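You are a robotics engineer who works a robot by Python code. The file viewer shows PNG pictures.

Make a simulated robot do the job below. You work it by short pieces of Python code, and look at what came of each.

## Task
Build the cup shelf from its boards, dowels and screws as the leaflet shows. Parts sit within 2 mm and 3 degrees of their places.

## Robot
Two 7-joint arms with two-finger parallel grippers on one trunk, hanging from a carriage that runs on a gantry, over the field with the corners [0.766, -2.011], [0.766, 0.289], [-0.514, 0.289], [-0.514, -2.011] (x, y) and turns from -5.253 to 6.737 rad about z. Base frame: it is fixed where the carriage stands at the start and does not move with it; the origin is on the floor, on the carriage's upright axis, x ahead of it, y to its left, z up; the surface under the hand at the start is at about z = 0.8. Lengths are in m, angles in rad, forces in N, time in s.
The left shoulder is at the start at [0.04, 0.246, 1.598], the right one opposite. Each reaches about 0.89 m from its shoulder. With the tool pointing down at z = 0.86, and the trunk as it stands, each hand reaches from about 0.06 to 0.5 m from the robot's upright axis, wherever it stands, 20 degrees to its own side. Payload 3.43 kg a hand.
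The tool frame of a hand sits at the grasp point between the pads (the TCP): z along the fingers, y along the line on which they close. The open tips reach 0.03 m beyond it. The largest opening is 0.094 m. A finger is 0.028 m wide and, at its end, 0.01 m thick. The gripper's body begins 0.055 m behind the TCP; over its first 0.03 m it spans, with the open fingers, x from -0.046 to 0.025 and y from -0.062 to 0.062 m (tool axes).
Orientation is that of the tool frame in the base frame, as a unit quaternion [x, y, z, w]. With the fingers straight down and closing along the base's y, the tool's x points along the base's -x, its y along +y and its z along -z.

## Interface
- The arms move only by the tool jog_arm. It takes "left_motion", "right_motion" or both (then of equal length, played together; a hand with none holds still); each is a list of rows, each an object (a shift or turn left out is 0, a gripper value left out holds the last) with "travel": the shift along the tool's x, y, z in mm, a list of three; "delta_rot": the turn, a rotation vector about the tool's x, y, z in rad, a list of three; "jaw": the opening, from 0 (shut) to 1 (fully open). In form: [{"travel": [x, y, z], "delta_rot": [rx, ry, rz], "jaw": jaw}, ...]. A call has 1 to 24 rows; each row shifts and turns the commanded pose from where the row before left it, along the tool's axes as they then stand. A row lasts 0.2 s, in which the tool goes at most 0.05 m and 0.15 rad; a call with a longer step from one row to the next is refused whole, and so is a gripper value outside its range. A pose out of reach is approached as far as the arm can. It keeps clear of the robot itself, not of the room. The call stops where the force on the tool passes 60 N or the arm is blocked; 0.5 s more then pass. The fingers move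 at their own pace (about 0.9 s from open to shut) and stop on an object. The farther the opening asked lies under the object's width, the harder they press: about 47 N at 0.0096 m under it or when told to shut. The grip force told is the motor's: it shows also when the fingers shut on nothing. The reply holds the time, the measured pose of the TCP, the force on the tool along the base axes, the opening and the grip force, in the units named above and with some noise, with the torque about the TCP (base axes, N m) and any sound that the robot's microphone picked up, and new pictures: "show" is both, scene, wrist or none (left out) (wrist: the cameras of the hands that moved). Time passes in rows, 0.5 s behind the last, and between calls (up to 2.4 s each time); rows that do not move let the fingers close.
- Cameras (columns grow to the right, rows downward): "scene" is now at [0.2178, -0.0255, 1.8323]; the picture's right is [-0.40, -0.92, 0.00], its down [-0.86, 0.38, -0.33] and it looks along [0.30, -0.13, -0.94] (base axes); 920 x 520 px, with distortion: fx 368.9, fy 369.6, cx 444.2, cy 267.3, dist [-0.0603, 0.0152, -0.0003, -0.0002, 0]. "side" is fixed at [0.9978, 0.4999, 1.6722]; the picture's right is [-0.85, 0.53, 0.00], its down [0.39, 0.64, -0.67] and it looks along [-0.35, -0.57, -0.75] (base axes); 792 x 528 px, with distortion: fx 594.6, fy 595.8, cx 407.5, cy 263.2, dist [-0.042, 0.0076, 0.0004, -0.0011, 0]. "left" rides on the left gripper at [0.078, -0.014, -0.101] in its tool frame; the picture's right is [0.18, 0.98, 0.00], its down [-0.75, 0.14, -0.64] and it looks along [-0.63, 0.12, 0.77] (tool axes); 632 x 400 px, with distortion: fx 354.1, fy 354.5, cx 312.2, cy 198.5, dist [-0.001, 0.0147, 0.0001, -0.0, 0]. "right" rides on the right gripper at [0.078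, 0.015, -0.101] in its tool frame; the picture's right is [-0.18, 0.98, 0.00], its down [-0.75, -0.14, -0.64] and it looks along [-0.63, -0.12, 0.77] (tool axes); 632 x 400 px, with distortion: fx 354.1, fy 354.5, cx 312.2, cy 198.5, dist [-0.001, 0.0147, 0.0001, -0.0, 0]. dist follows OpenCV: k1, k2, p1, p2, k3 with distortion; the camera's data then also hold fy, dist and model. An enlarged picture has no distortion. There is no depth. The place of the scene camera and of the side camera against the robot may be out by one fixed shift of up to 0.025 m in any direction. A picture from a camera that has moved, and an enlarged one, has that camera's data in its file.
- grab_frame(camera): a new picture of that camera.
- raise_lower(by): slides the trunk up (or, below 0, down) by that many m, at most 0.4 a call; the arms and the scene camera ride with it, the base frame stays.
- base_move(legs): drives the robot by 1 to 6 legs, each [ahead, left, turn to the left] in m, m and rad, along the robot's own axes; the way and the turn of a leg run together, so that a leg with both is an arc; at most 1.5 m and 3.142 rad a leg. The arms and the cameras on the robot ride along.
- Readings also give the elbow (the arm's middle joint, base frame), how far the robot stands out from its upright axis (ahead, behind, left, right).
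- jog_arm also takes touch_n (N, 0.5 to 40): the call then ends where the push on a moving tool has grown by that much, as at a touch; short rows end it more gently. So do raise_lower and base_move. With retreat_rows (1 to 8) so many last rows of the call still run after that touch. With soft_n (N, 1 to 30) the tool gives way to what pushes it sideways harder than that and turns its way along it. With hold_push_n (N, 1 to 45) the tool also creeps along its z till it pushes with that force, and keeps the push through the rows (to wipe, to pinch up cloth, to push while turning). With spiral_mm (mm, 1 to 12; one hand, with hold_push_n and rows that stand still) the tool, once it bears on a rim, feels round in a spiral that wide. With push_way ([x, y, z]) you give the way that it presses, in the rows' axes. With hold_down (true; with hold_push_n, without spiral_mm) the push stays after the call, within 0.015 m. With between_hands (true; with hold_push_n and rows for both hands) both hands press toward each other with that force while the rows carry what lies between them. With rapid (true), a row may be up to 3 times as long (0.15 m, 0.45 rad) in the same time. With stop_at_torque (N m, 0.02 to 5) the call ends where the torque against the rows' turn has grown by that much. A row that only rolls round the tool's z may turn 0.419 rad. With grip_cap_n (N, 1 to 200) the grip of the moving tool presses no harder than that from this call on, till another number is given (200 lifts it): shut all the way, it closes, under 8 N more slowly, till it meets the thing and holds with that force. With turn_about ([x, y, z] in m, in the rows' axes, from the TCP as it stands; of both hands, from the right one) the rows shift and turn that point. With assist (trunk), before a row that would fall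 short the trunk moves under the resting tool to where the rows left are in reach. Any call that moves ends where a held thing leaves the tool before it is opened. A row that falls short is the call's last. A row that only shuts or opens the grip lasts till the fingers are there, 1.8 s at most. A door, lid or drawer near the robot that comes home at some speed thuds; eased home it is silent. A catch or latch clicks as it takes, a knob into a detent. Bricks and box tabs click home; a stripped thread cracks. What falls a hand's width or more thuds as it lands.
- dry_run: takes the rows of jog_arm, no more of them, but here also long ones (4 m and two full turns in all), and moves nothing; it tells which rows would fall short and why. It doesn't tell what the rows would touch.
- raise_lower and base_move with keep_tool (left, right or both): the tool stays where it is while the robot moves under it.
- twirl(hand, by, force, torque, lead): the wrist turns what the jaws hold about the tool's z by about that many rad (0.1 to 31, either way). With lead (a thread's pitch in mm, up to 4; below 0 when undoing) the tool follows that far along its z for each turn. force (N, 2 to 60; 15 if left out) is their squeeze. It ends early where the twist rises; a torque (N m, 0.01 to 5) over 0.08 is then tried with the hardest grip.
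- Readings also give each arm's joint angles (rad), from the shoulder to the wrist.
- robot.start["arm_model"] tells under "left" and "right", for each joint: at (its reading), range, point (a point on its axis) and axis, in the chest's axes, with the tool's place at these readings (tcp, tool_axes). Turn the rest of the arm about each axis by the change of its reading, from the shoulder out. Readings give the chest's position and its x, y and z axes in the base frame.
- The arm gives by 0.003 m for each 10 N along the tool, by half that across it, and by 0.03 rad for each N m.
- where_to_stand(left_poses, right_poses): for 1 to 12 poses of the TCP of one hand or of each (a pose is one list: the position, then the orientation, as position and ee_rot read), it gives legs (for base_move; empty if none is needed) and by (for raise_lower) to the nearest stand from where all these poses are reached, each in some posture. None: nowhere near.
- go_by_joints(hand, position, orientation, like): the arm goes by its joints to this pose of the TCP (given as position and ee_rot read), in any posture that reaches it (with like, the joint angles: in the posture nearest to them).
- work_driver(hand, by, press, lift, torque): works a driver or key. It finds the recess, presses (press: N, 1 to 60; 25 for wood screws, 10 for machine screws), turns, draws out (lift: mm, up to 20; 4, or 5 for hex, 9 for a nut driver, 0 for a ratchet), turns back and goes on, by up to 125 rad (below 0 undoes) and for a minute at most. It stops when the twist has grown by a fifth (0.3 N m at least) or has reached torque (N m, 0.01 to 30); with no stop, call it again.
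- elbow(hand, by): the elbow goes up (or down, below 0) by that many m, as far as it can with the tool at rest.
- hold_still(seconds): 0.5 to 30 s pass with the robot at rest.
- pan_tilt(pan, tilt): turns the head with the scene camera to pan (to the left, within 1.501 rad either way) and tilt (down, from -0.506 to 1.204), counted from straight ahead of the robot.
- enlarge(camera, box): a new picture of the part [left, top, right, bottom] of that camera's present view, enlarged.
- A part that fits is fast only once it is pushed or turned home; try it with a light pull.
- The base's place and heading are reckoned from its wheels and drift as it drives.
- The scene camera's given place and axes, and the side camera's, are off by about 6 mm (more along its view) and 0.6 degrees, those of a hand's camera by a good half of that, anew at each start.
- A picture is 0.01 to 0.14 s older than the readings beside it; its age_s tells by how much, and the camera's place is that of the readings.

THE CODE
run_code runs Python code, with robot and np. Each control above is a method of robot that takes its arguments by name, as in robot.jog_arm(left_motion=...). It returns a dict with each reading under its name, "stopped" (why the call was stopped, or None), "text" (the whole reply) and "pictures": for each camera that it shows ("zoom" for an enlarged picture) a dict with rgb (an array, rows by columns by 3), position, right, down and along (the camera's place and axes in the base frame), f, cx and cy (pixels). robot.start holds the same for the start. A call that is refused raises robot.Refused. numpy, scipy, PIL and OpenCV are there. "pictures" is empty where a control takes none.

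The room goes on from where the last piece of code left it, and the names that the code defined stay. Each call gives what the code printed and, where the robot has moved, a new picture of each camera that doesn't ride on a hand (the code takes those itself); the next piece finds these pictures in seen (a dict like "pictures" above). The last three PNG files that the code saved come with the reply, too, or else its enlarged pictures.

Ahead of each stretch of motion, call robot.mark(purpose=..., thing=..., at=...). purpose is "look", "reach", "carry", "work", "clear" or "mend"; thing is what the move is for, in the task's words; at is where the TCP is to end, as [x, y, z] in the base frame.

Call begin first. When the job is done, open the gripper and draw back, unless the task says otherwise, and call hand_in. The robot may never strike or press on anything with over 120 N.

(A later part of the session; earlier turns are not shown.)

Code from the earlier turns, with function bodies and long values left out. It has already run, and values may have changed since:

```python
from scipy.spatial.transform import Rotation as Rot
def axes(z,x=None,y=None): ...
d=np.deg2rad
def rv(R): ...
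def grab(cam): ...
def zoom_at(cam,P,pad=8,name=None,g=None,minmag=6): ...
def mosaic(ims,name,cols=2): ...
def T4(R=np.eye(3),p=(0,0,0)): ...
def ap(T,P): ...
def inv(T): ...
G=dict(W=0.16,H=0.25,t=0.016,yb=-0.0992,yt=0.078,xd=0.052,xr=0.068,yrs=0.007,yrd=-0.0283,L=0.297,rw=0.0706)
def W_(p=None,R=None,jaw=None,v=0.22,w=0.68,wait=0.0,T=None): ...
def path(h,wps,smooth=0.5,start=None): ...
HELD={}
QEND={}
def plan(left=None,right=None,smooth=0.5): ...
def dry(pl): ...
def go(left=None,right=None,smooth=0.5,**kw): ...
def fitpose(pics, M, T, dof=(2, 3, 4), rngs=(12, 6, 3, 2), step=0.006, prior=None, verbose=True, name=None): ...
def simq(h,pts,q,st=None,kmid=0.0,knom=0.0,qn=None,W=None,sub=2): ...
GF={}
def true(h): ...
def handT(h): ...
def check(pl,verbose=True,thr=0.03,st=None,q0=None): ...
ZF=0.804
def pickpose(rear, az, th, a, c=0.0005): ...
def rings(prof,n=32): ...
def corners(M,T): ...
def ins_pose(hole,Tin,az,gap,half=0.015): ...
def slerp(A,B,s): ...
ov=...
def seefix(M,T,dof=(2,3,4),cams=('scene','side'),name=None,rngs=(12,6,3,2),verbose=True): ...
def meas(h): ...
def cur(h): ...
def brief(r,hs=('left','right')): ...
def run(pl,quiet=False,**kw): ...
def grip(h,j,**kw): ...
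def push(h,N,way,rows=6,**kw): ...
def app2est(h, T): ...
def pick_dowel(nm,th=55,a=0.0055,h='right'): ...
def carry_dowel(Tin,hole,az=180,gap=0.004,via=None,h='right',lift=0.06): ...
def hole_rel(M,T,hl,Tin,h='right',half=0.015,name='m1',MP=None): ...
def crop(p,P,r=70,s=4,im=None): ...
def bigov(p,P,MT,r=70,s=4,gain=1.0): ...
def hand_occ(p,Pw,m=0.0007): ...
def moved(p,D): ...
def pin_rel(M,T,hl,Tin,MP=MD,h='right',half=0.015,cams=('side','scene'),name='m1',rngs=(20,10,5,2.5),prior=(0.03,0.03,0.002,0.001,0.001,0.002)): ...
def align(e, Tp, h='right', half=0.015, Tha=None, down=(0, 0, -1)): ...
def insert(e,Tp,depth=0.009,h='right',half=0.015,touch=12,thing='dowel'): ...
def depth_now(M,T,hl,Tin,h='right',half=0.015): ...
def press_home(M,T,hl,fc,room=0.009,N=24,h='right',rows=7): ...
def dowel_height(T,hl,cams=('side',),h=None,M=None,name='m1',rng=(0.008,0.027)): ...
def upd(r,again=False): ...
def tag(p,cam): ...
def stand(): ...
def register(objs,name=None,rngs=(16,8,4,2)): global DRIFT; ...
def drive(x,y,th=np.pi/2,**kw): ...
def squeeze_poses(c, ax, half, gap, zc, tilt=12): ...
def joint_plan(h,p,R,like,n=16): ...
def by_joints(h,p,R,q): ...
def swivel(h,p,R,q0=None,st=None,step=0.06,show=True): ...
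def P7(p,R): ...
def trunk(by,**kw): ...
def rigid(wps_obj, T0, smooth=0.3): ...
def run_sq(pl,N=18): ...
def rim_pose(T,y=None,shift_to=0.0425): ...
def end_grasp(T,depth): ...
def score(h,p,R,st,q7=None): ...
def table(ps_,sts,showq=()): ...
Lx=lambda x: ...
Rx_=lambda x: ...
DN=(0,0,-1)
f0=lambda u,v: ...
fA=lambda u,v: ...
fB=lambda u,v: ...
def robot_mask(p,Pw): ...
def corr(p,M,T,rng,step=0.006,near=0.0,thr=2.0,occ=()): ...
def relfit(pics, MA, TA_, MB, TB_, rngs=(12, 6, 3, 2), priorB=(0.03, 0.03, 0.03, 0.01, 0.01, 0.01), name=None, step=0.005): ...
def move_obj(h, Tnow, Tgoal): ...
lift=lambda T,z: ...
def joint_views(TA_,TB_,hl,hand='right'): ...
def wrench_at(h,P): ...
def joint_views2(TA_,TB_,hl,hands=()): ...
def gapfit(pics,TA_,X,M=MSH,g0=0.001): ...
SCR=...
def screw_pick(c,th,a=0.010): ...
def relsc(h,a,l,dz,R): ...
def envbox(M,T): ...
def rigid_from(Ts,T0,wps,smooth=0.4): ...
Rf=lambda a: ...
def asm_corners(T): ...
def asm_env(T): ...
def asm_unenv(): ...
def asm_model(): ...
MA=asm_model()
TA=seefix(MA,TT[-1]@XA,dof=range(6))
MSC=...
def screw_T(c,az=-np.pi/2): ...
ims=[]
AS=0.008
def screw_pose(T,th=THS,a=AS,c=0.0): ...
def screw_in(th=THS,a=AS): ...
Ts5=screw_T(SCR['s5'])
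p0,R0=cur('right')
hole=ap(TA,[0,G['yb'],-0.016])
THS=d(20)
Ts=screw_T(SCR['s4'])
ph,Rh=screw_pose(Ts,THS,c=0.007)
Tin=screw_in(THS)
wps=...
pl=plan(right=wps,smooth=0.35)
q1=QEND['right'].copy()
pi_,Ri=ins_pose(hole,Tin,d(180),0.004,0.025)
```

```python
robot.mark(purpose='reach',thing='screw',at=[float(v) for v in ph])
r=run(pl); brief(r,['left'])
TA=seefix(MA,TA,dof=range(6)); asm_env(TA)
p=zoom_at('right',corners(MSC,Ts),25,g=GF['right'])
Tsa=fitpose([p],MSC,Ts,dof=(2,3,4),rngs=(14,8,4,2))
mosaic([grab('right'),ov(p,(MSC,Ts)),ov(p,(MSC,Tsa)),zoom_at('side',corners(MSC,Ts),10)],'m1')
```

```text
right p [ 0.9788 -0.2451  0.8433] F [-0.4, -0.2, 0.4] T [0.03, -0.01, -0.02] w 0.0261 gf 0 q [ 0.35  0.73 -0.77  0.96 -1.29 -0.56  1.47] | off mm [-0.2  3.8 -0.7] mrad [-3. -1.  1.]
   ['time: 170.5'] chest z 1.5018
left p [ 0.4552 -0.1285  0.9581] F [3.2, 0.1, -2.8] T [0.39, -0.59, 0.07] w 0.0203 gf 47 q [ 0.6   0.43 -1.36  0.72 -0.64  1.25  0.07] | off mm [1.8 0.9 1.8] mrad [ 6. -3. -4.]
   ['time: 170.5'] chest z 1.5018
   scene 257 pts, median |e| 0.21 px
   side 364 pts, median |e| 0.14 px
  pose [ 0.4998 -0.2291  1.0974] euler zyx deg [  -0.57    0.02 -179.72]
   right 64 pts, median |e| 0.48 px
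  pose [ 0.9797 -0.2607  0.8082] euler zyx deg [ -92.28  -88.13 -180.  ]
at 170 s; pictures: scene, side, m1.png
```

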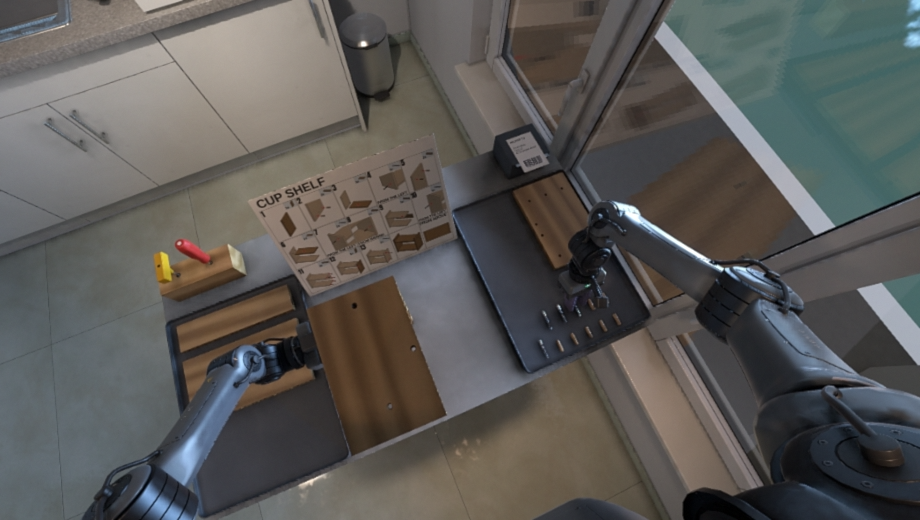

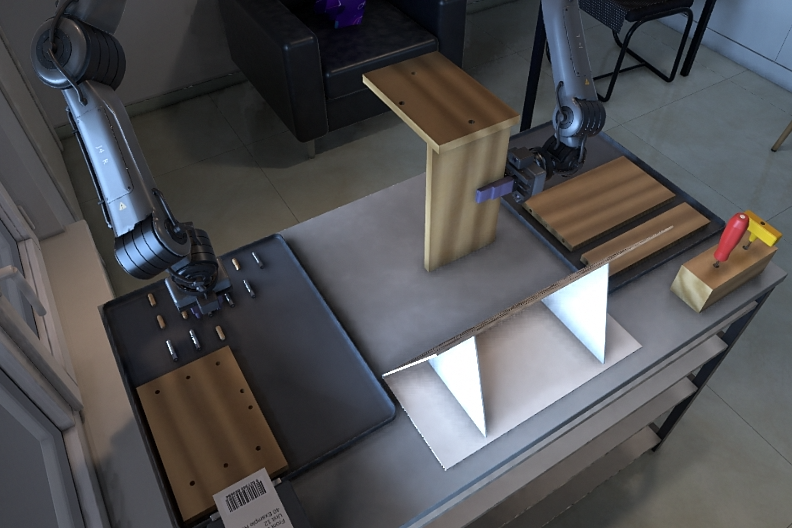

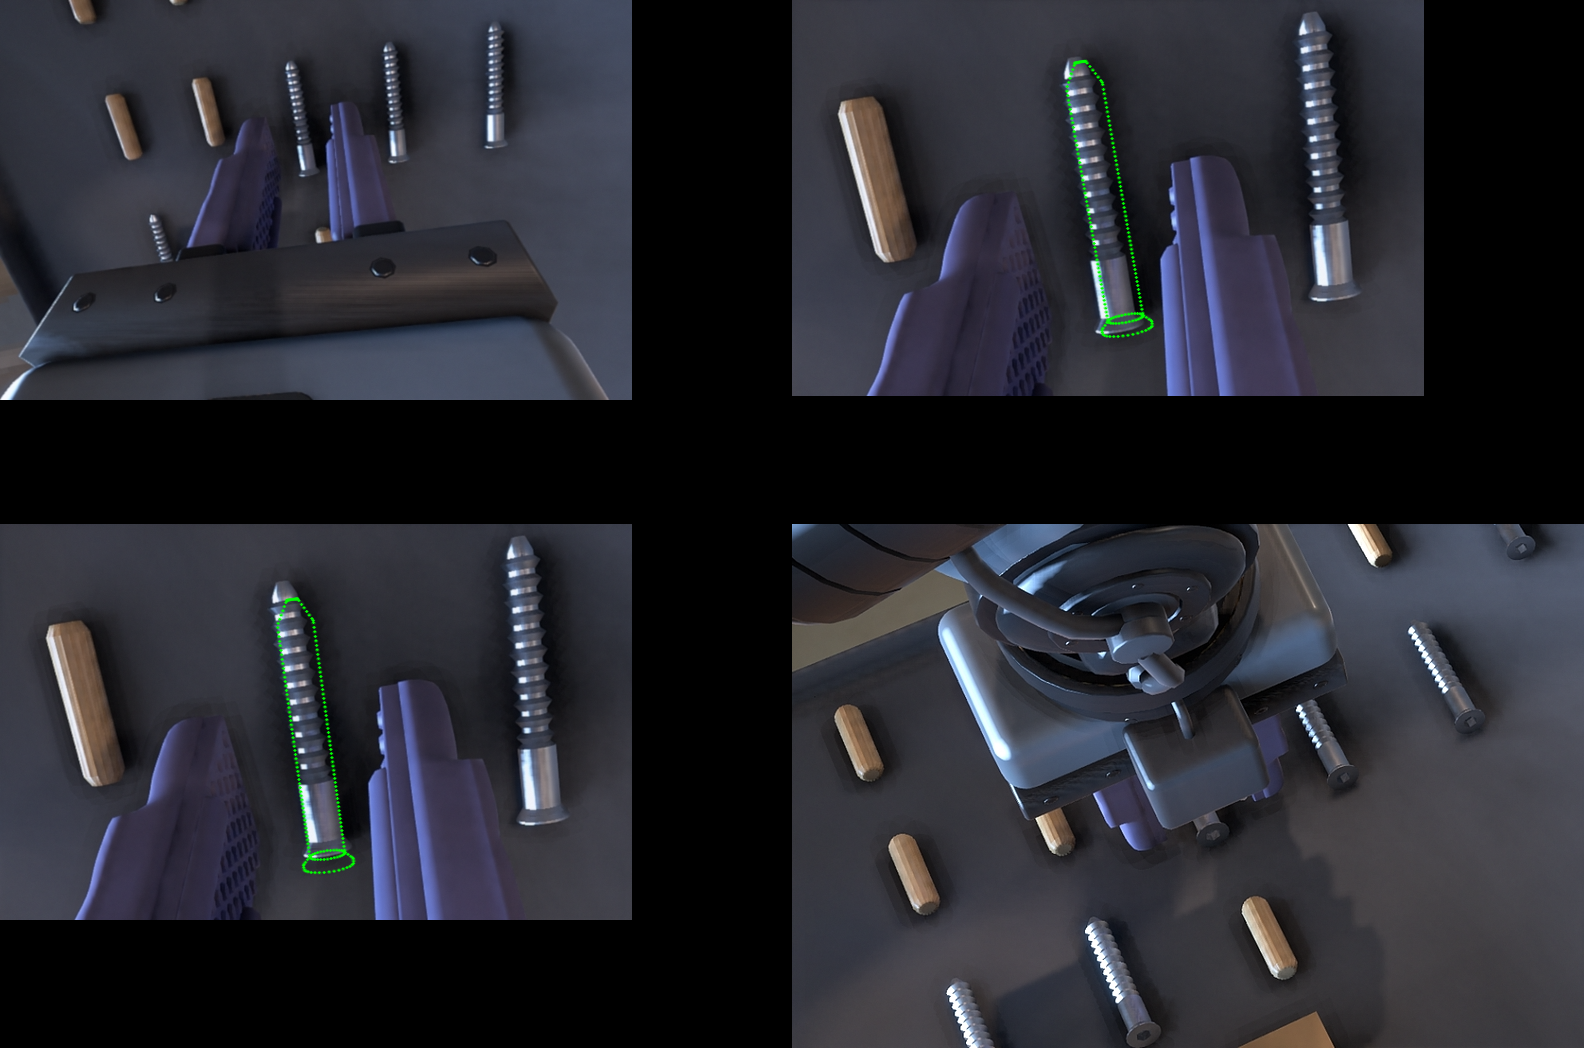

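```python
print(cur('right')[0],meas('right')[0])
Tsa=Ts.copy(); Tsa[:3,3]+=[0.0006,-0.0004,0]
t,Rp=screw_pose(Tsa,THS)
r=go(right=[W_(t+[0,0,0.003],Rp,v=0.02),W_(t-[0,0,0.003],v=0.006)],smooth=0.1,touch_n=2)
Th=handT('right'); cz=ap(Th,[-0.014,0,0.03]); aa=(cz-ap(Tsa,[0,0,-0.025]))@Tsa[:3,2]; print('corner',cz,'a',aa,'lat',ap(inv(Th),Tsa[:3,3])[1])
p=zoom_at('right',corners(MSC,Ts),25,g=GF['right']); ims=[ov(p,(MSC,Tsa))]
if r['stopped'] and 0.006<aa<0.0105:
    grip('right',0,grip_cap_n=30)
    Tin=screw_in(THS,aa); p=zoom_at('right',corners(MSC,Ts),25,g=GF['right']); ims+=[ov(p,(MSC,handT('right')@Tin)),zoom_at('side',corners(MSC,Ts),10)]
mosaic(ims,'m1')
```

```text
[ 0.979  -0.2459  0.8435] [ 0.9788 -0.2451  0.8433]
right p [ 0.9791 -0.2493  0.8375] F [0.3, 0.8, -0.4] T [-0.03, -0.01, 0.02] w 0.0261 gf 0 q [ 0.35  0.72 -0.78  0.95 -1.27 -0.56  1.45] | off mm [-0.5  0.   3.5] mrad [-2. -2. -0.]
   ['time: 172.2', "stopped in row 6 (right hand): the force on the tool changed by as much as was asked; the commanded pose now lies on the row's line, as far along as the tool got"] chest z 1.5016
corner [ 0.9795 -0.2465  0.8045] a 0.008228816049734779 lat -0.0001315406433844979
right p [ 0.9791 -0.2494  0.8371] F [-0.5, 1.2, 0.3] T [0.02, -0.01, 0.02] w 0.0058 gf 29 q [ 0.34  0.73 -0.77  0.96 -1.26 -0.55  1.45] | off mm [-0.  -0.1 -0.3] mrad [3. 4. 1.]
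   ['time: 174.7'] chest z 1.5018
at 175 s; pictures: scene, side, m1.png
```

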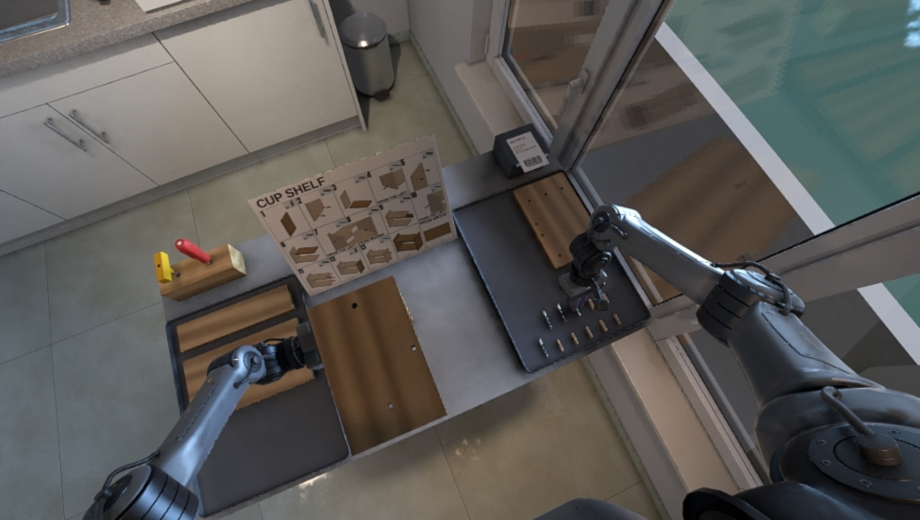

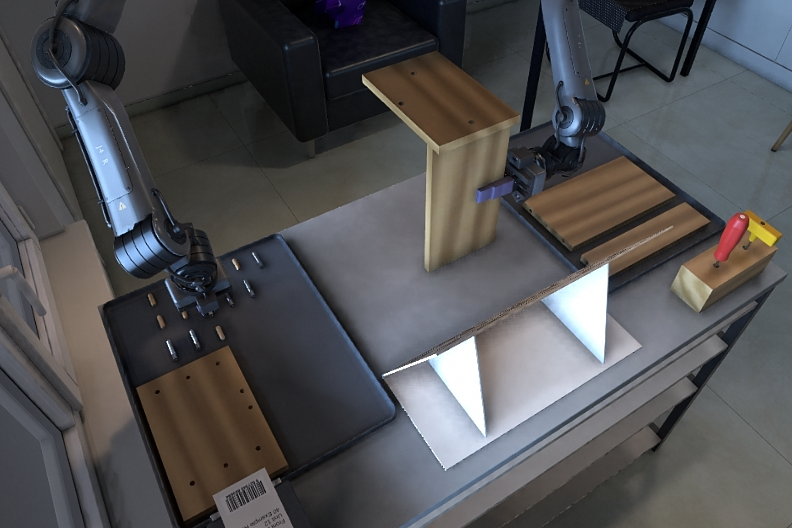

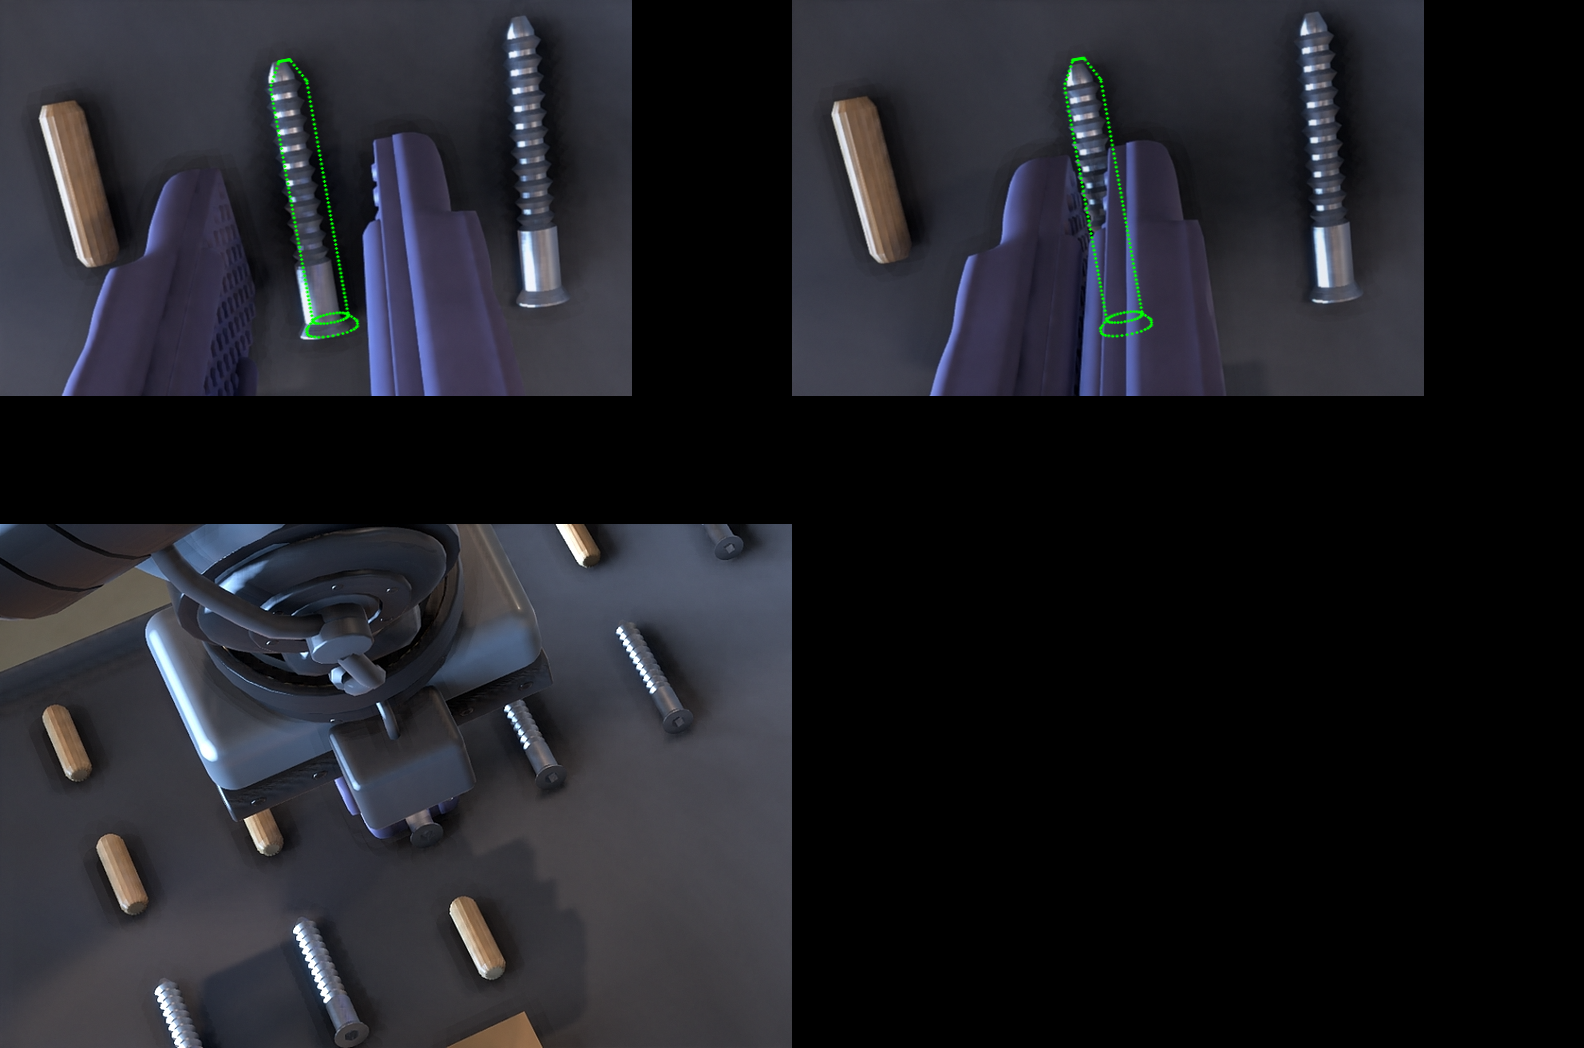

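```python
HELD['right']=ap(Tin,rings([(0.005,-0.025),(0.003,0.025)],8)); hl=[0,G['yb'],-0.016]
hole=ap(TA,hl); pi_,Ri=ins_pose(hole,Tin,d(180),0.005,0.025); p0,R0=cur('right')
pl=plan(right=[W_(p0+[0,0,0.03],v=0.12),W_([0.88,-0.2,0.98],slerp(R0,Ri,0.5)),W_(pi_+[0.16,0,0.0],slerp(R0,Ri,0.92)),W_(pi_+[0.04,0,0.022],Ri),W_(pi_+[0,0,0.012],Ri,v=0.1),W_(pi_,v=0.04)],smooth=0.35)
rep=check(pl); r=dry(pl)
if 'every row' in r['text'] and min([v[0] for k,v in rep.items() if v[1]>2 and k[1]!='held']+[1])>0.008:
    robot.mark(purpose='carry',thing='screw',at=[float(v) for v in pi_]); r=run(pl); brief(r,['left'])
    TA=seefix(MA,TA,dof=range(6)); asm_env(TA); Tp=handT('right')@Tin; P=np.vstack([corners(MSC,Tp),ap(TA,hl)])
    ps=[zoom_at(c,P,5) for c in ('side','scene')]+[zoom_at('right',P,20,g=GF['right'])]
    mosaic([bigov(ps[0],P,[(MSC,Tp),(MA,TA)],r=130,s=2,gain=1.3),bigov(ps[1],P,[(MSC,Tp),(MA,TA)],r=130,s=2,gain=1.3),ov(ps[2],(MSC,Tp),(MA,TA))],'m1',3)
```

```text
right 24 rows, margin 0.13 (j5@1), short 0.000, q [ 0.39  0.5  -0.65  1.78 -1.05  0.04  0.53] elbow [ 0.94 -0.36  1.23]
  near: ['right held-sideL 5mm@23', 'right held-trayR 8mm@0', 'right fing-trayR 8mm@0', 'right held-table 12mm@0', 'right fing-table 12mm@0', 'right fing-sideL 21mm@23', 'right held-shA 21mm@23']
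dry: every row is in reach
right p [ 0.5282 -0.1287  1.1589] F [0.4, -0.1, 0.6] T [-0.01, 0.0, -0.02] w 0.0058 gf 29 q [ 0.43  0.54 -0.72  1.79 -0.98  0.06  0.56] | off mm [-1.1  1.3  0.2] mrad [-3. -2. -5.]
   ['time: 180.0'] chest z 1.5018
left p [ 0.4548 -0.1301  0.9583] F [0.6, 0.4, -4.7] T [0.41, -0.36, 0.0] w 0.0203 gf 47 q [ 0.59  0.43 -1.36  0.72 -0.64  1.26  0.07] | off mm [ 1.4 -0.7  2. ] mrad [ 13. -10.  -0.]
   ['time: 180.0'] chest z 1.5018
   scene 143 pts, median |e| 0.25 px
   side 238 pts, median |e| 0.10 px
  pose [ 0.5004 -0.2308  1.0968] euler zyx deg [  -0.46   -0.   -179.27]
at 180 s; pictures: scene, side, m1.png
```

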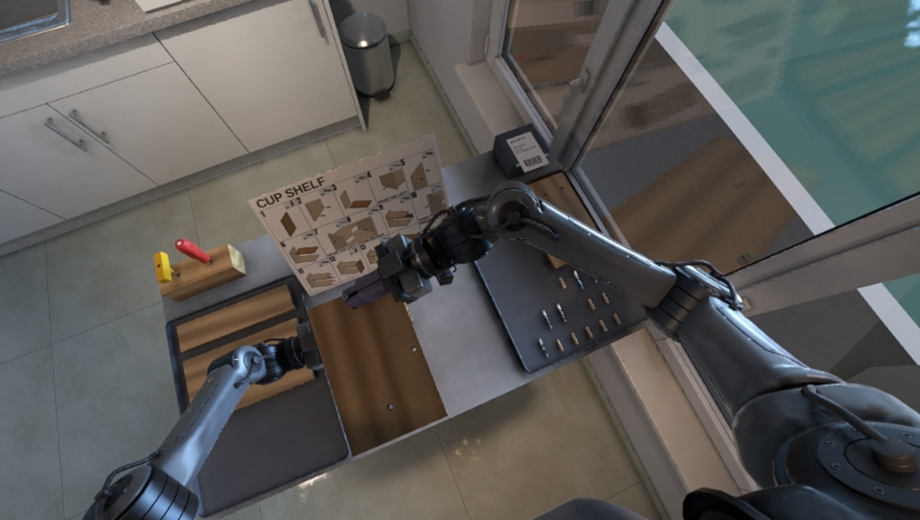

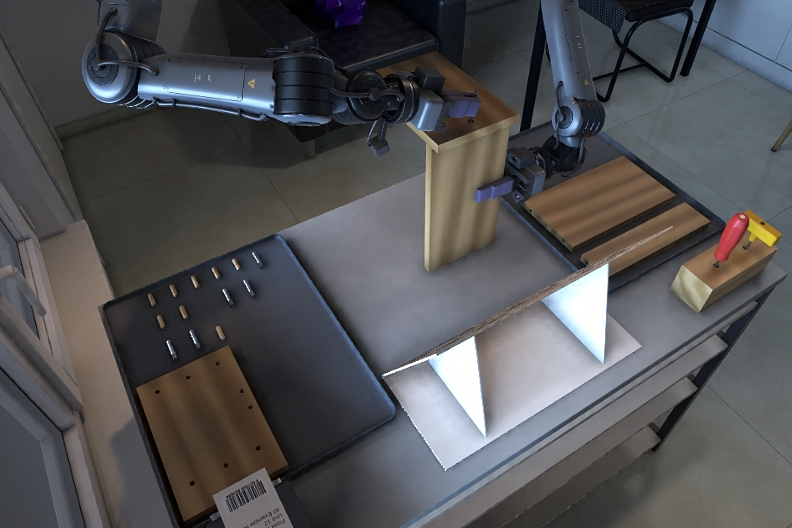

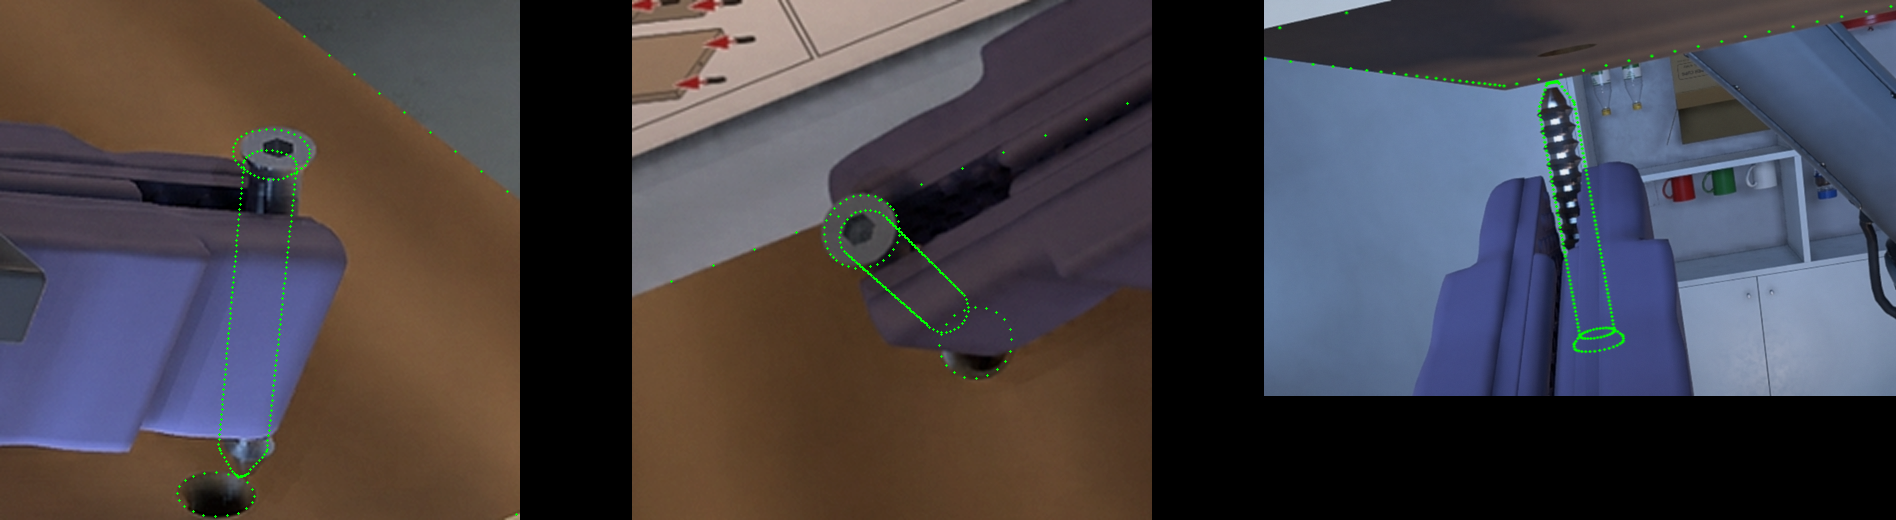

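```python
Tp=handT('right')@Tin; Tp[0,3]-=0.0005; tip=ap(Tp,[0,0,0.025]); hole=ap(TA,hl); e=hole-tip; ax=TA[:3,2]; print(e*1000,Tp[:3,2],ax)
p0,R0=cur('right'); dR=Rot.from_rotvec(np.cross(Tp[:3,2],ax)).as_matrix(); p1=p0+e+(dR-np.eye(3))@(true('right')[0]-tip); R1=dR@R0
robot.mark(purpose='work',thing='screw',at=[float(v) for v in p1+0.012*ax])
r=go(right=[W_(p1-0.002*ax,R1,v=0.015,w=0.1),W_(wait=0.2),W_(p1+0.012*ax,v=0.012)],smooth=0.1,touch_n=5); brief(r,['left'])
TA=seefix(MA,TA,dof=range(6)); Tp=handT('right')@Tin; print('tip from hole',1000*(ap(Tp,[0,0,0.025])-ap(TA,hl)),'corner',1000*(ap(handT('right'),[0.014,0,0.03])-ap(TA,hl)))
P=np.vstack([corners(MSC,Tp),ap(TA,hl)]); ps=[zoom_at(c,P,5) for c in ('side','scene')]+[zoom_at('right',P,20,g=GF['right'])]
mosaic([bigov(ps[0],P,[(MSC,Tp),(MA,TA)],r=130,s=2,gain=1.3),bigov(ps[1],P,[(MSC,Tp),(MA,TA)],r=130,s=2,gain=1.3),ps[2]],'m1',3)
```

```text
[ 1.6326 -3.4696 -5.2627] [ 0.0028 -0.0033 -1.    ] [ 0.0001  0.0127 -0.9999]
right p [ 0.5301 -0.1319  1.1458] F [0.5, -0.6, -0.3] T [-0.04, -0.01, 0.04] w 0.0058 gf 29 q [ 0.4   0.54 -0.73  1.78 -0.96  0.07  0.51] | off mm [-0.1  0.9  4.4] mrad [ 4.  5. -3.]
   ['time: 182.6', "stopped in row 10 (right hand): the force on the tool changed by as much as was asked; the commanded pose now lies on the row's line, as far along as the tool got"] chest z 1.5017
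left p [ 0.4544 -0.1305  0.9579] F [-0.2, 1.1, -5.9] T [0.38, -0.09, 0.01] w 0.0203 gf 48 q [ 0.59  0.43 -1.35  0.72 -0.64  1.26  0.07] | off mm [ 0.9 -1.1  1.6] mrad [ 11. -10.   3.]
   ['time: 182.6', "stopped in row 10 (right hand): the force on the tool changed by as much as was asked; the commanded pose now lies on the row's line, as far along as the tool got"] chest z 1.5017
   scene 137 pts, median |e| 0.15 px
   side 224 pts, median |e| 0.10 px
  pose [ 0.5003 -0.2306  1.0969] euler zyx deg [  -0.37    0.05 -179.38]
tip from hole [ 0.403   0.2947 -7.2252] corner [ 6.3944 -0.0198  8.3813]
at 183 s; pictures: scene, side, m1.png
```

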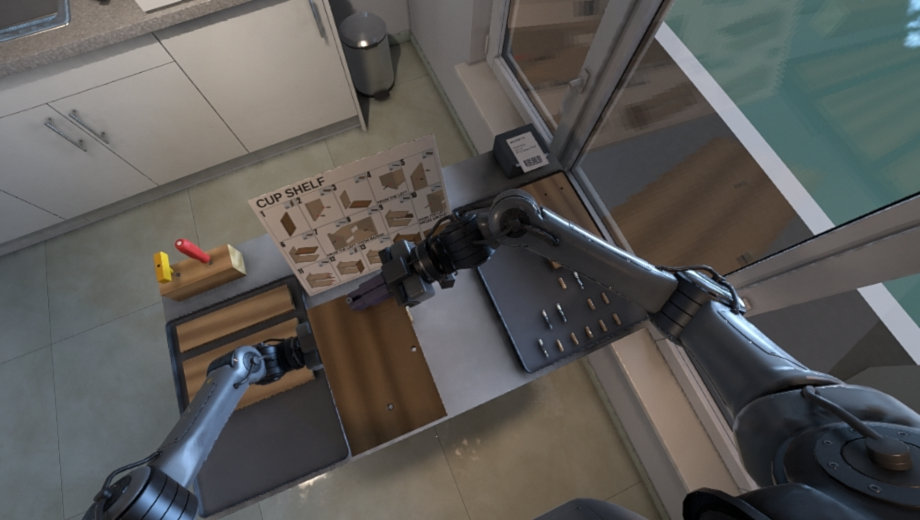

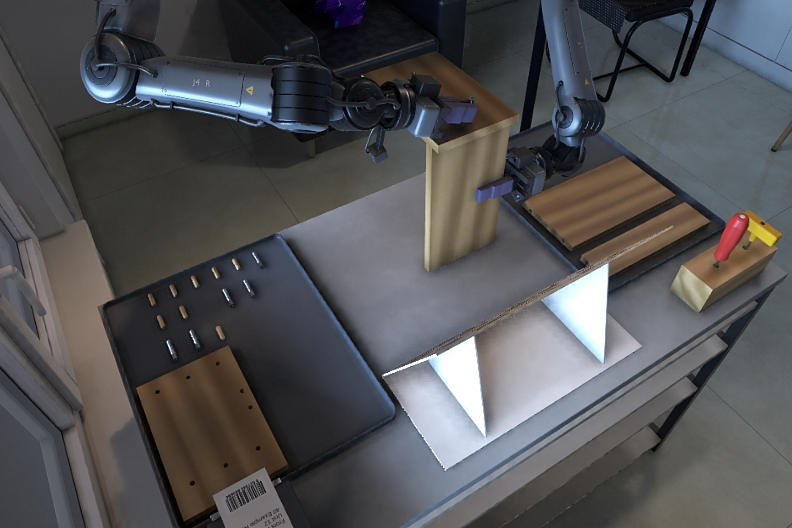

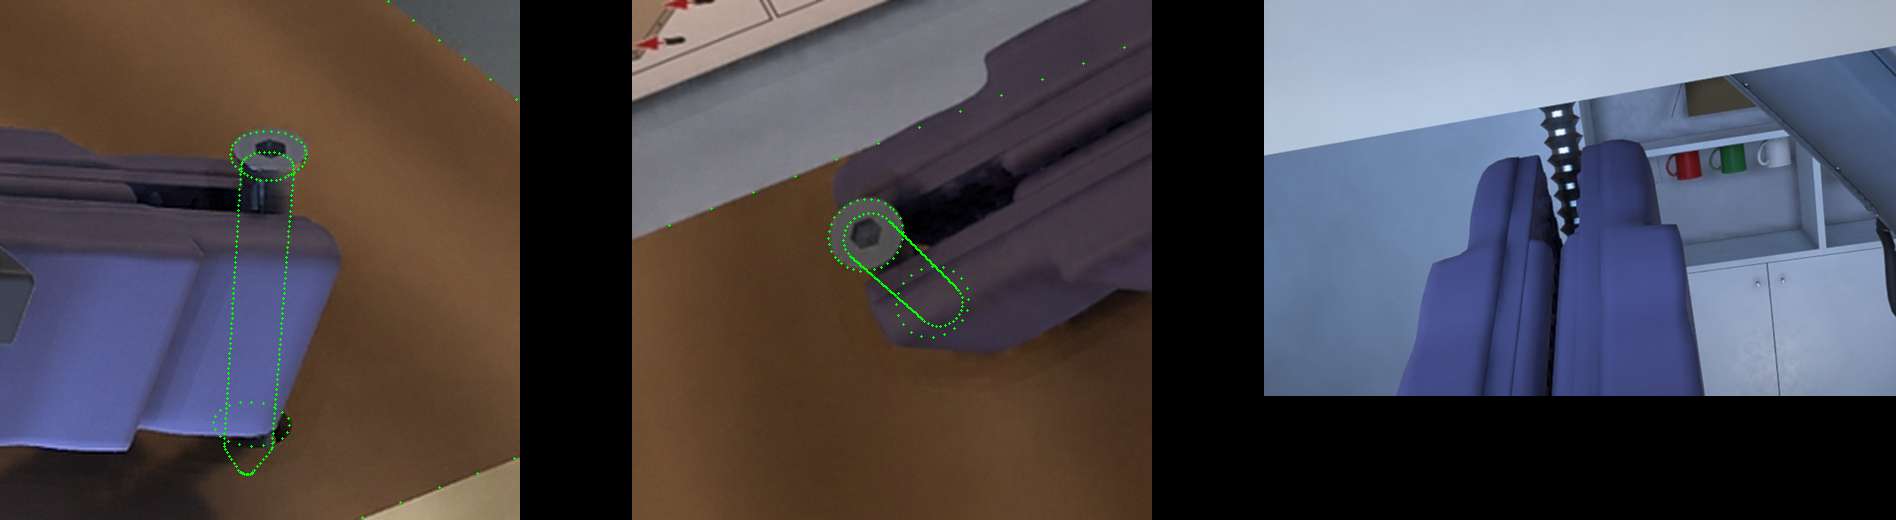

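```python
p0,R0=cur('right'); ax=TA[:3,2]
r=go(right=[W_(p0+0.0062*ax,v=0.008)],smooth=0.1,touch_n=11); brief(r,['left'])
TA=seefix(MA,TA,dof=range(6)); Tp=handT('right')@Tin; print('tip from hole',1000*(ap(Tp,[0,0,0.025])-ap(TA,hl)),'corner',1000*(ap(handT('right'),[0.014,0,0.03])-ap(TA,hl)))
P=np.vstack([corners(MSC,Tp),ap(TA,hl)]); ps=[zoom_at(c,P,5) for c in ('side','scene')]+[zoom_at('right',P,20,g=GF['right'])]
mosaic([bigov(ps[0],P,[(MSC,Tp),(MA,TA)],r=130,s=2,gain=1.3),bigov(ps[1],P,[(MSC,Tp),(MA,TA)],r=130,s=2,gain=1.3),ps[2]],'m1',3)
```

```text
right p [ 0.5307 -0.1321  1.1393] F [-1.5, -0.9, 0.9] T [0.0, 0.06, -0.03] w 0.0058 gf 29 q [ 0.4   0.54 -0.74  1.76 -0.96  0.07  0.5 ] | off mm [ 0.5 -0.2 -0.3] mrad [-3. -5.  0.]
   ['time: 184.0'] chest z 1.5018
left p [ 0.4546 -0.1303  0.9582] F [1.8, -0.2, -6.7] T [0.38, -0.02, 0.0] w 0.0203 gf 46 q [ 0.59  0.43 -1.35  0.72 -0.64  1.25  0.07] | off mm [ 1.2 -1.   1.9] mrad [12. -9. -0.]
   ['time: 184.0'] chest z 1.5018
   scene 147 pts, median |e| 0.17 px
   side 225 pts, median |e| 0.11 px
  pose [ 0.5008 -0.2307  1.0969] euler zyx deg [  -0.44    0.16 -179.34]
tip from hole [  0.426    0.6488 -14.0704] corner [6.3177 0.3892 1.575 ]
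at 184 s; pictures: scene, side, m1.png
```

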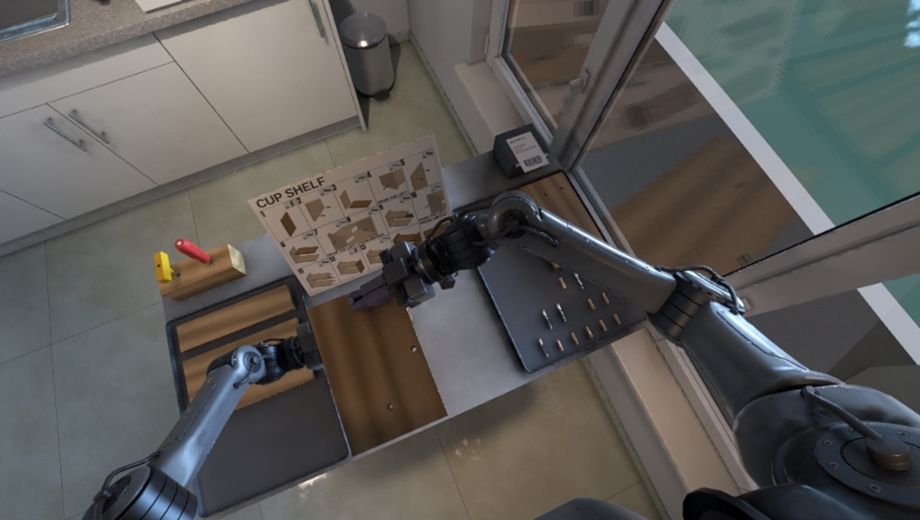

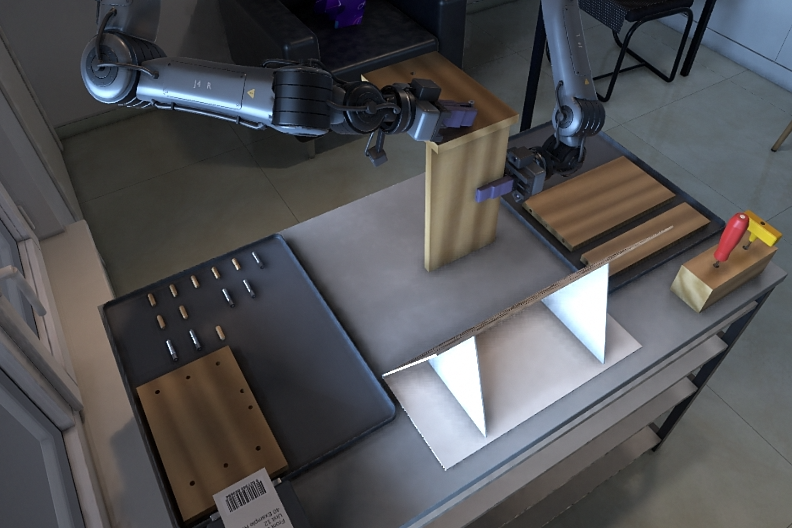

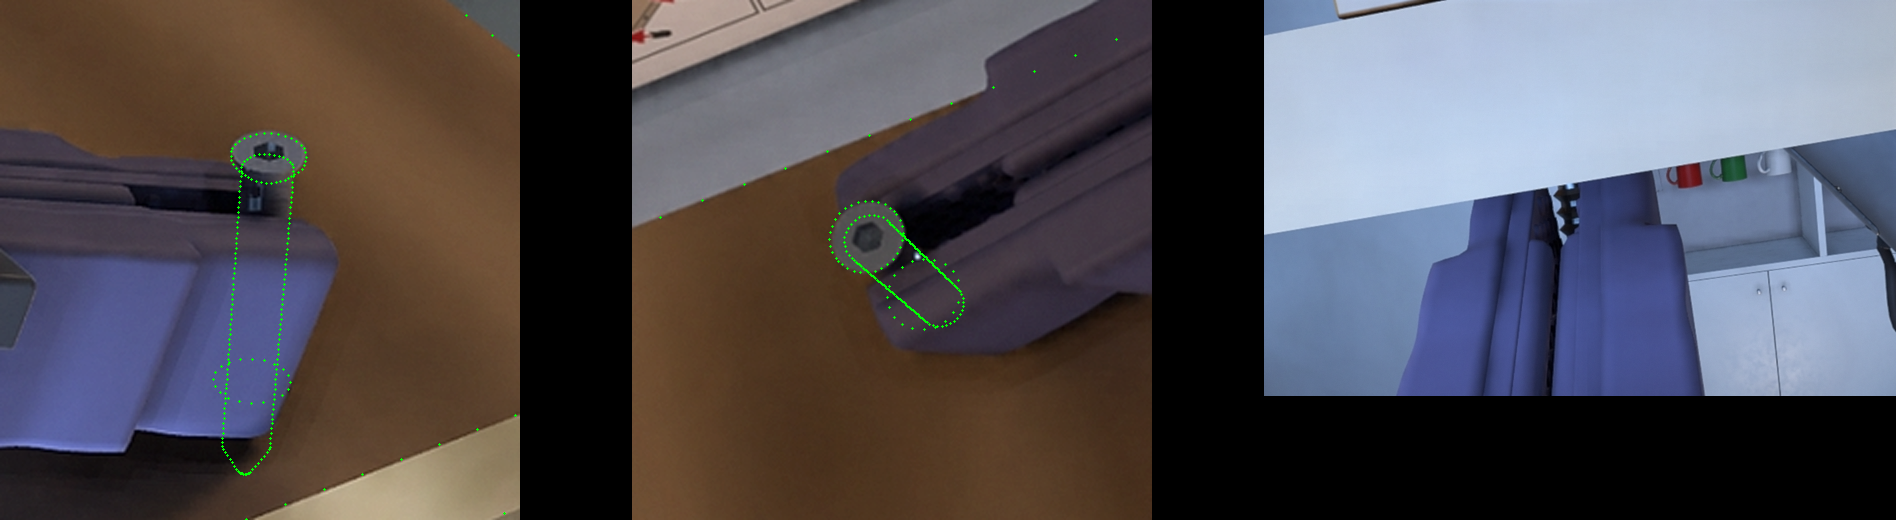

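```python
xI,yI=0.5005,-0.131
Rdr=axes((0,0,-1),x=(1,0,0))
ps_=[('left',[xI,yI,1.275],Rdr),('left',[xI,yI,1.22],Rdr),('right',[xI+0.036,yI,1.005],Rx_(DN))]
table(ps_,[(xI+dx,yI-dy,cz) for dx in (0.06,0.12,0.17) for dy in (0.46,0.50,0.53) for cz in (1.46,1.50)])
for th in (100,110):
    table(ps_,[(xI+0.5*np.sin(d(th-90))+dx*np.cos(d(th-90)),yI-0.5*np.cos(d(th-90))+dx*np.sin(d(th-90)),d(th),1.5) for dx in (0.0,0.06,0.12)])
swivel('left',[xI,yI,1.275],Rdr,[1.9,0.4,-2.0,1.7,-1.2,0.2,-1.5],[xI+0.12,yI-0.5,np.pi/2,1.5]);
```

```text
(0.5605, -0.591, 1.46) [0.38 0.39 0.66]
(0.5605, -0.591, 1.5) [0.4  0.38 0.56]
(0.5605, -0.631, 1.46) [0.39 0.36 0.56]
(0.5605, -0.631, 1.5) [0.37 0.37 0.43]
(0.5605, -0.661, 1.46) [0.35 0.35 0.47]
(0.5605, -0.661, 1.5) [0.36 0.34 0.25]
(0.6204999999999999, -0.591, 1.46) [0.37 0.38 0.53]
(0.6204999999999999, -0.591, 1.5) [0.39 0.35 0.42]
(0.6204999999999999, -0.631, 1.46) [0.37 0.36 0.43]
(0.6204999999999999, -0.631, 1.5) [0.37 0.34 0.28]
(0.6204999999999999, -0.661, 1.46) [0.35 0.35 0.33]
(0.6204999999999999, -0.661, 1.5) [ 0.36  0.33 -0.08]
(0.6705, -0.591, 1.46) [0.35 0.37 0.41]
(0.6705, -0.591, 1.5) [0.36 0.34 0.29]
(0.6705, -0.631, 1.46) [0.33 0.35 0.3 ]
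(0.6705, -0.631, 1.5) [0.36 0.33 0.06]
(0.6705, -0.661, 1.46) [0.32 0.34 0.17]
(0.6705, -0.661, 1.5) [ 0.35  0.32 -0.2 ]
(np.float64(0.5873240888334651), np.float64(-0.6234038765061041), np.float64(1.7453292519943295), 1.5) [0.26 0.26 0.65]
(np.float64(0.6464125540141976), np.float64(-0.6129849858460883), np.float64(1.7453292519943295), 1.5) [0.37 0.37 0.54]
(np.float64(0.70550101919493), np.float64(-0.6025660951860724), np.float64(1.7453292519943295), 1.5) [0.36 0.34 0.41]
(np.float64(0.6715100716628343), np.float64(-0.6008463103929542), np.float64(1.9198621771937625), 1.5) [0.26 0.26 0.71]
(np.float64(0.7278916289099888), np.float64(-0.5803251017934141), np.float64(1.9198621771937625), 1.5) [0.36 0.36 0.6 ]
(np.float64(0.7842731861571433), np.float64(-0.559803893193874), np.float64(1.9198621771937625), 1.5) [0.36 0.35 0.46]
    [ 2.3   0.18 -2.51  1.79 -0.67  0.55 -1.62] m 0.05 elbow [ 0.33 -0.32  1.7 ]
    [ 2.26  0.21 -2.45  1.78 -0.76  0.53 -1.66] m 0.11 elbow [ 0.32 -0.32  1.7 ]
    [ 2.23  0.25 -2.39  1.77 -0.83  0.5  -1.7 ] m 0.17 elbow [ 0.31 -0.31  1.68]
    [ 2.19  0.28 -2.33  1.76 -0.91  0.48 -1.73] m 0.23 elbow [ 0.3  -0.31  1.67]
    [ 2.15  0.31 -2.27  1.75 -0.99  0.45 -1.76] m 0.30 elbow [ 0.29 -0.3   1.66]
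    [ 2.1   0.34 -2.2   1.74 -1.06  0.42 -1.79] m 0.37 elbow [ 0.29 -0.3   1.65]
    [ 2.06  0.37 -2.13  1.73 -1.13  0.39 -1.82] m 0.34 elbow [ 0.28 -0.29  1.64]
    [ 2.01  0.39 -2.06  1.72 -1.2   0.35 -1.85] m 0.27 elbow [ 0.27 -0.29  1.62]
    [ 1.96  0.41 -1.99  1.7  -1.27  0.32 -1.87] m 0.20 elbow [ 0.27 -0.29  1.61]
    [ 1.91  0.42 -1.92  1.69 -1.33  0.28 -1.89] m 0.13 elbow [ 0.26 -0.28  1.6 ]
    [ 1.86  0.44 -1.84  1.68 -1.39  0.24 -1.91] m 0.07 elbow [ 0.26 -0.28  1.58]
at 184 s; pictures: none, as the robot has not moved
```

```python
HELD.pop('right',None); p0,R0=cur('right')
gR=ap(TA,[0.037,G['yb'],0.092]); RgR=axes(-TA[:3,0],x=TA[:3,2])
wps=[W_(jaw=0.45,wait=0.45),W_(p0+[0.04,0,0.012],v=0.15),W_([0.645,gR[1],1.13],slerp(R0,RgR,0.5)),W_([0.65,gR[1],1.03],RgR),W_(gR+[0.06,0,0],RgR),W_(gR,v=0.12)]
pl=plan(right=wps,smooth=0.3); rep=check(pl); r=dry(pl)
if 'every row' in r['text'] and min([v[0] for k,v in rep.items() if v[1]>3]+[1])>0.008:
    robot.mark(purpose='reach',thing='bottom shelf',at=[float(v) for v in gR]); r=run(pl); brief(r,['left'])
    TA=seefix(MA,TA,dof=range(6)); asm_env(TA); print('shelf in right hand',ap(inv(handT('right'))@TA,[0.037,G['yb'],0.092]),rv(handT('right')[:3,:3]@axes(-TA[:3,0],x=TA[:3,2]).T))
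    Tp=TA@T4(np.eye(3),[0,G['yb'],-0.016+0.018-0.025]); P=corners(MSC,Tp); ps=[zoom_at(c,P,5) for c in ('side','scene')]
    mosaic([bigov(p,P,[(MSC,Tp),(MA,TA)],r=130,s=2,gain=1.3) for p in ps],'m1',2)
```

```text
right 14 rows, margin 0.44 (j5@8), short 0.000, q [ 0.43  0.34 -0.9   0.98 -0.93  0.76 -0.07] elbow [ 0.88 -0.35  1.21]
  near: ['right fing-sideL 1mm@1', 'right body-shA 12mm@13', 'right fing-shA 13mm@10', 'right body-sideL 24mm@0']
dry: every row is in reach
right p [ 0.5367 -0.1318  1.007 ] F [-0.7, 0.2, -0.2] T [-0.03, 0.05, -0.01] w 0.0426 gf 0 q [ 0.43  0.35 -0.93  1.01 -0.88  0.77 -0.03] | off mm [-1.6 -1.1  1. ] mrad [-3. -0.  5.]
   ['time: 187.9'] chest z 1.5018
left p [ 0.4546 -0.1304  0.9587] F [0.3, 0.1, -6.1] T [0.41, -0.09, 0.0] w 0.0203 gf 47 q [ 0.59  0.43 -1.35  0.72 -0.64  1.25  0.07] | off mm [ 1.2 -1.   2.4] mrad [ 13. -10.   3.]
   ['time: 187.9'] chest z 1.5018
   scene 201 pts, median |e| 0.21 px
   side 303 pts, median |e| 0.15 px
  pose [ 0.5005 -0.231   1.0966] euler zyx deg [  -0.4     0.13 -179.24]
shelf in right hand [ 0.0019 -0.0004 -0.0019] [-0.0044  0.0002  0.0046]
at 188 s; pictures: scene, side, m1.png
```

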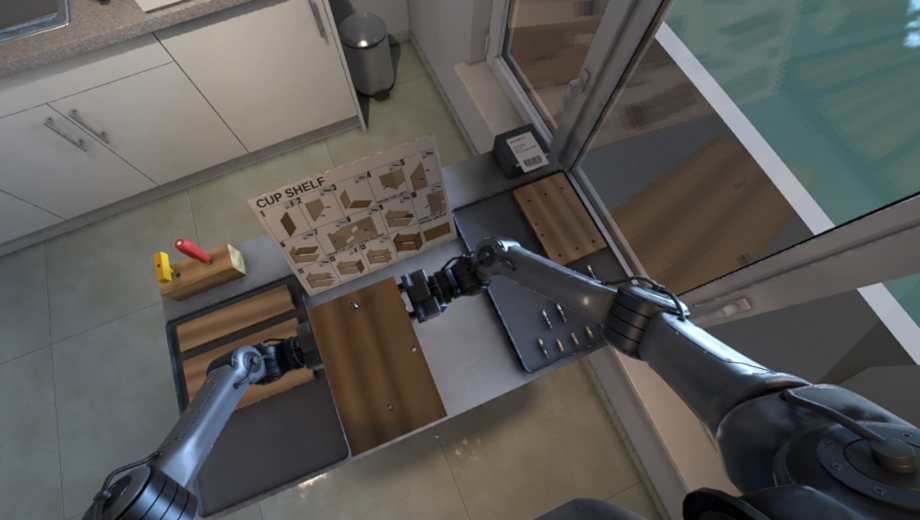

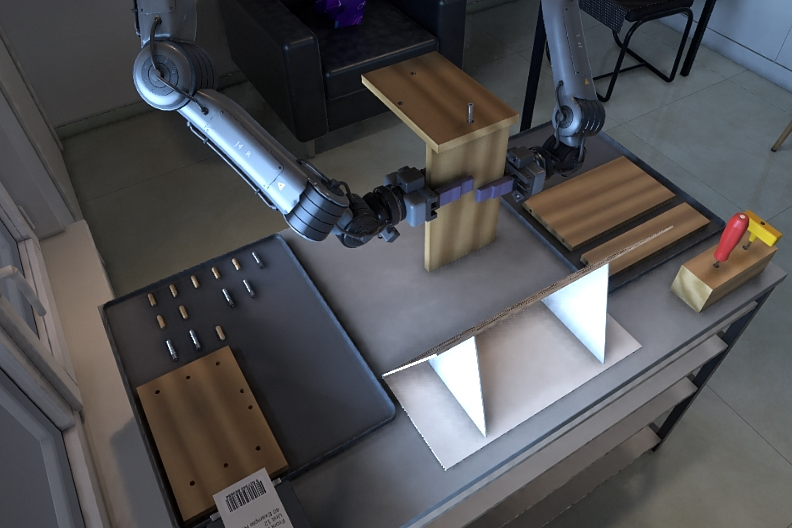

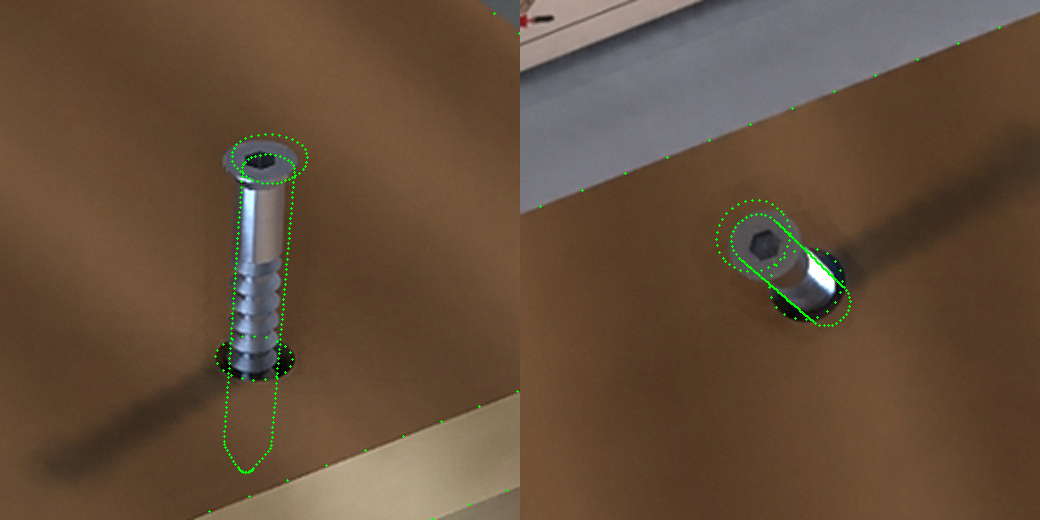

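```python
r=grip('right',0,grip_cap_n=200); brief(r,['left'])
P=[[0.03,0.15,0.8],[0.19,0.24,1.0],[0.03,0.24,0.95],[0.19,0.15,0.87]]
pk=[zoom_at(c,P,3) for c in ('side','scene')]
Pk=[[0.074,0.1946,0.87],[0.072,0.16,0.936],[0.072,0.236,0.936]]
pk2=[zoom_at(c,Pk,3) for c in ('side','scene')]
mosaic(pk+pk2,'m1')
```

```text
right p [ 0.5375 -0.1314  1.0078] F [-0.5, 0.5, 0.4] T [0.07, -0.13, -0.17] w 0.0203 gf 47 q [ 0.43  0.35 -0.93  1.01 -0.88  0.77 -0.03] | off mm [-0.1 -0.2  1.5] mrad [ 2. -3.  2.]
   ['time: 189.0'] chest z 1.5018
left p [ 0.4546 -0.1303  0.9587] F [0.5, -1.3, -5.2] T [0.39, -0.02, 0.11] w 0.0203 gf 47 q [ 0.59  0.43 -1.35  0.72 -0.64  1.25  0.07] | off mm [ 1.2 -1.   2.4] mrad [ 13. -10.   4.]
   ['time: 189.0'] chest z 1.5018
at 189 s; pictures: scene, side, m1.png
```

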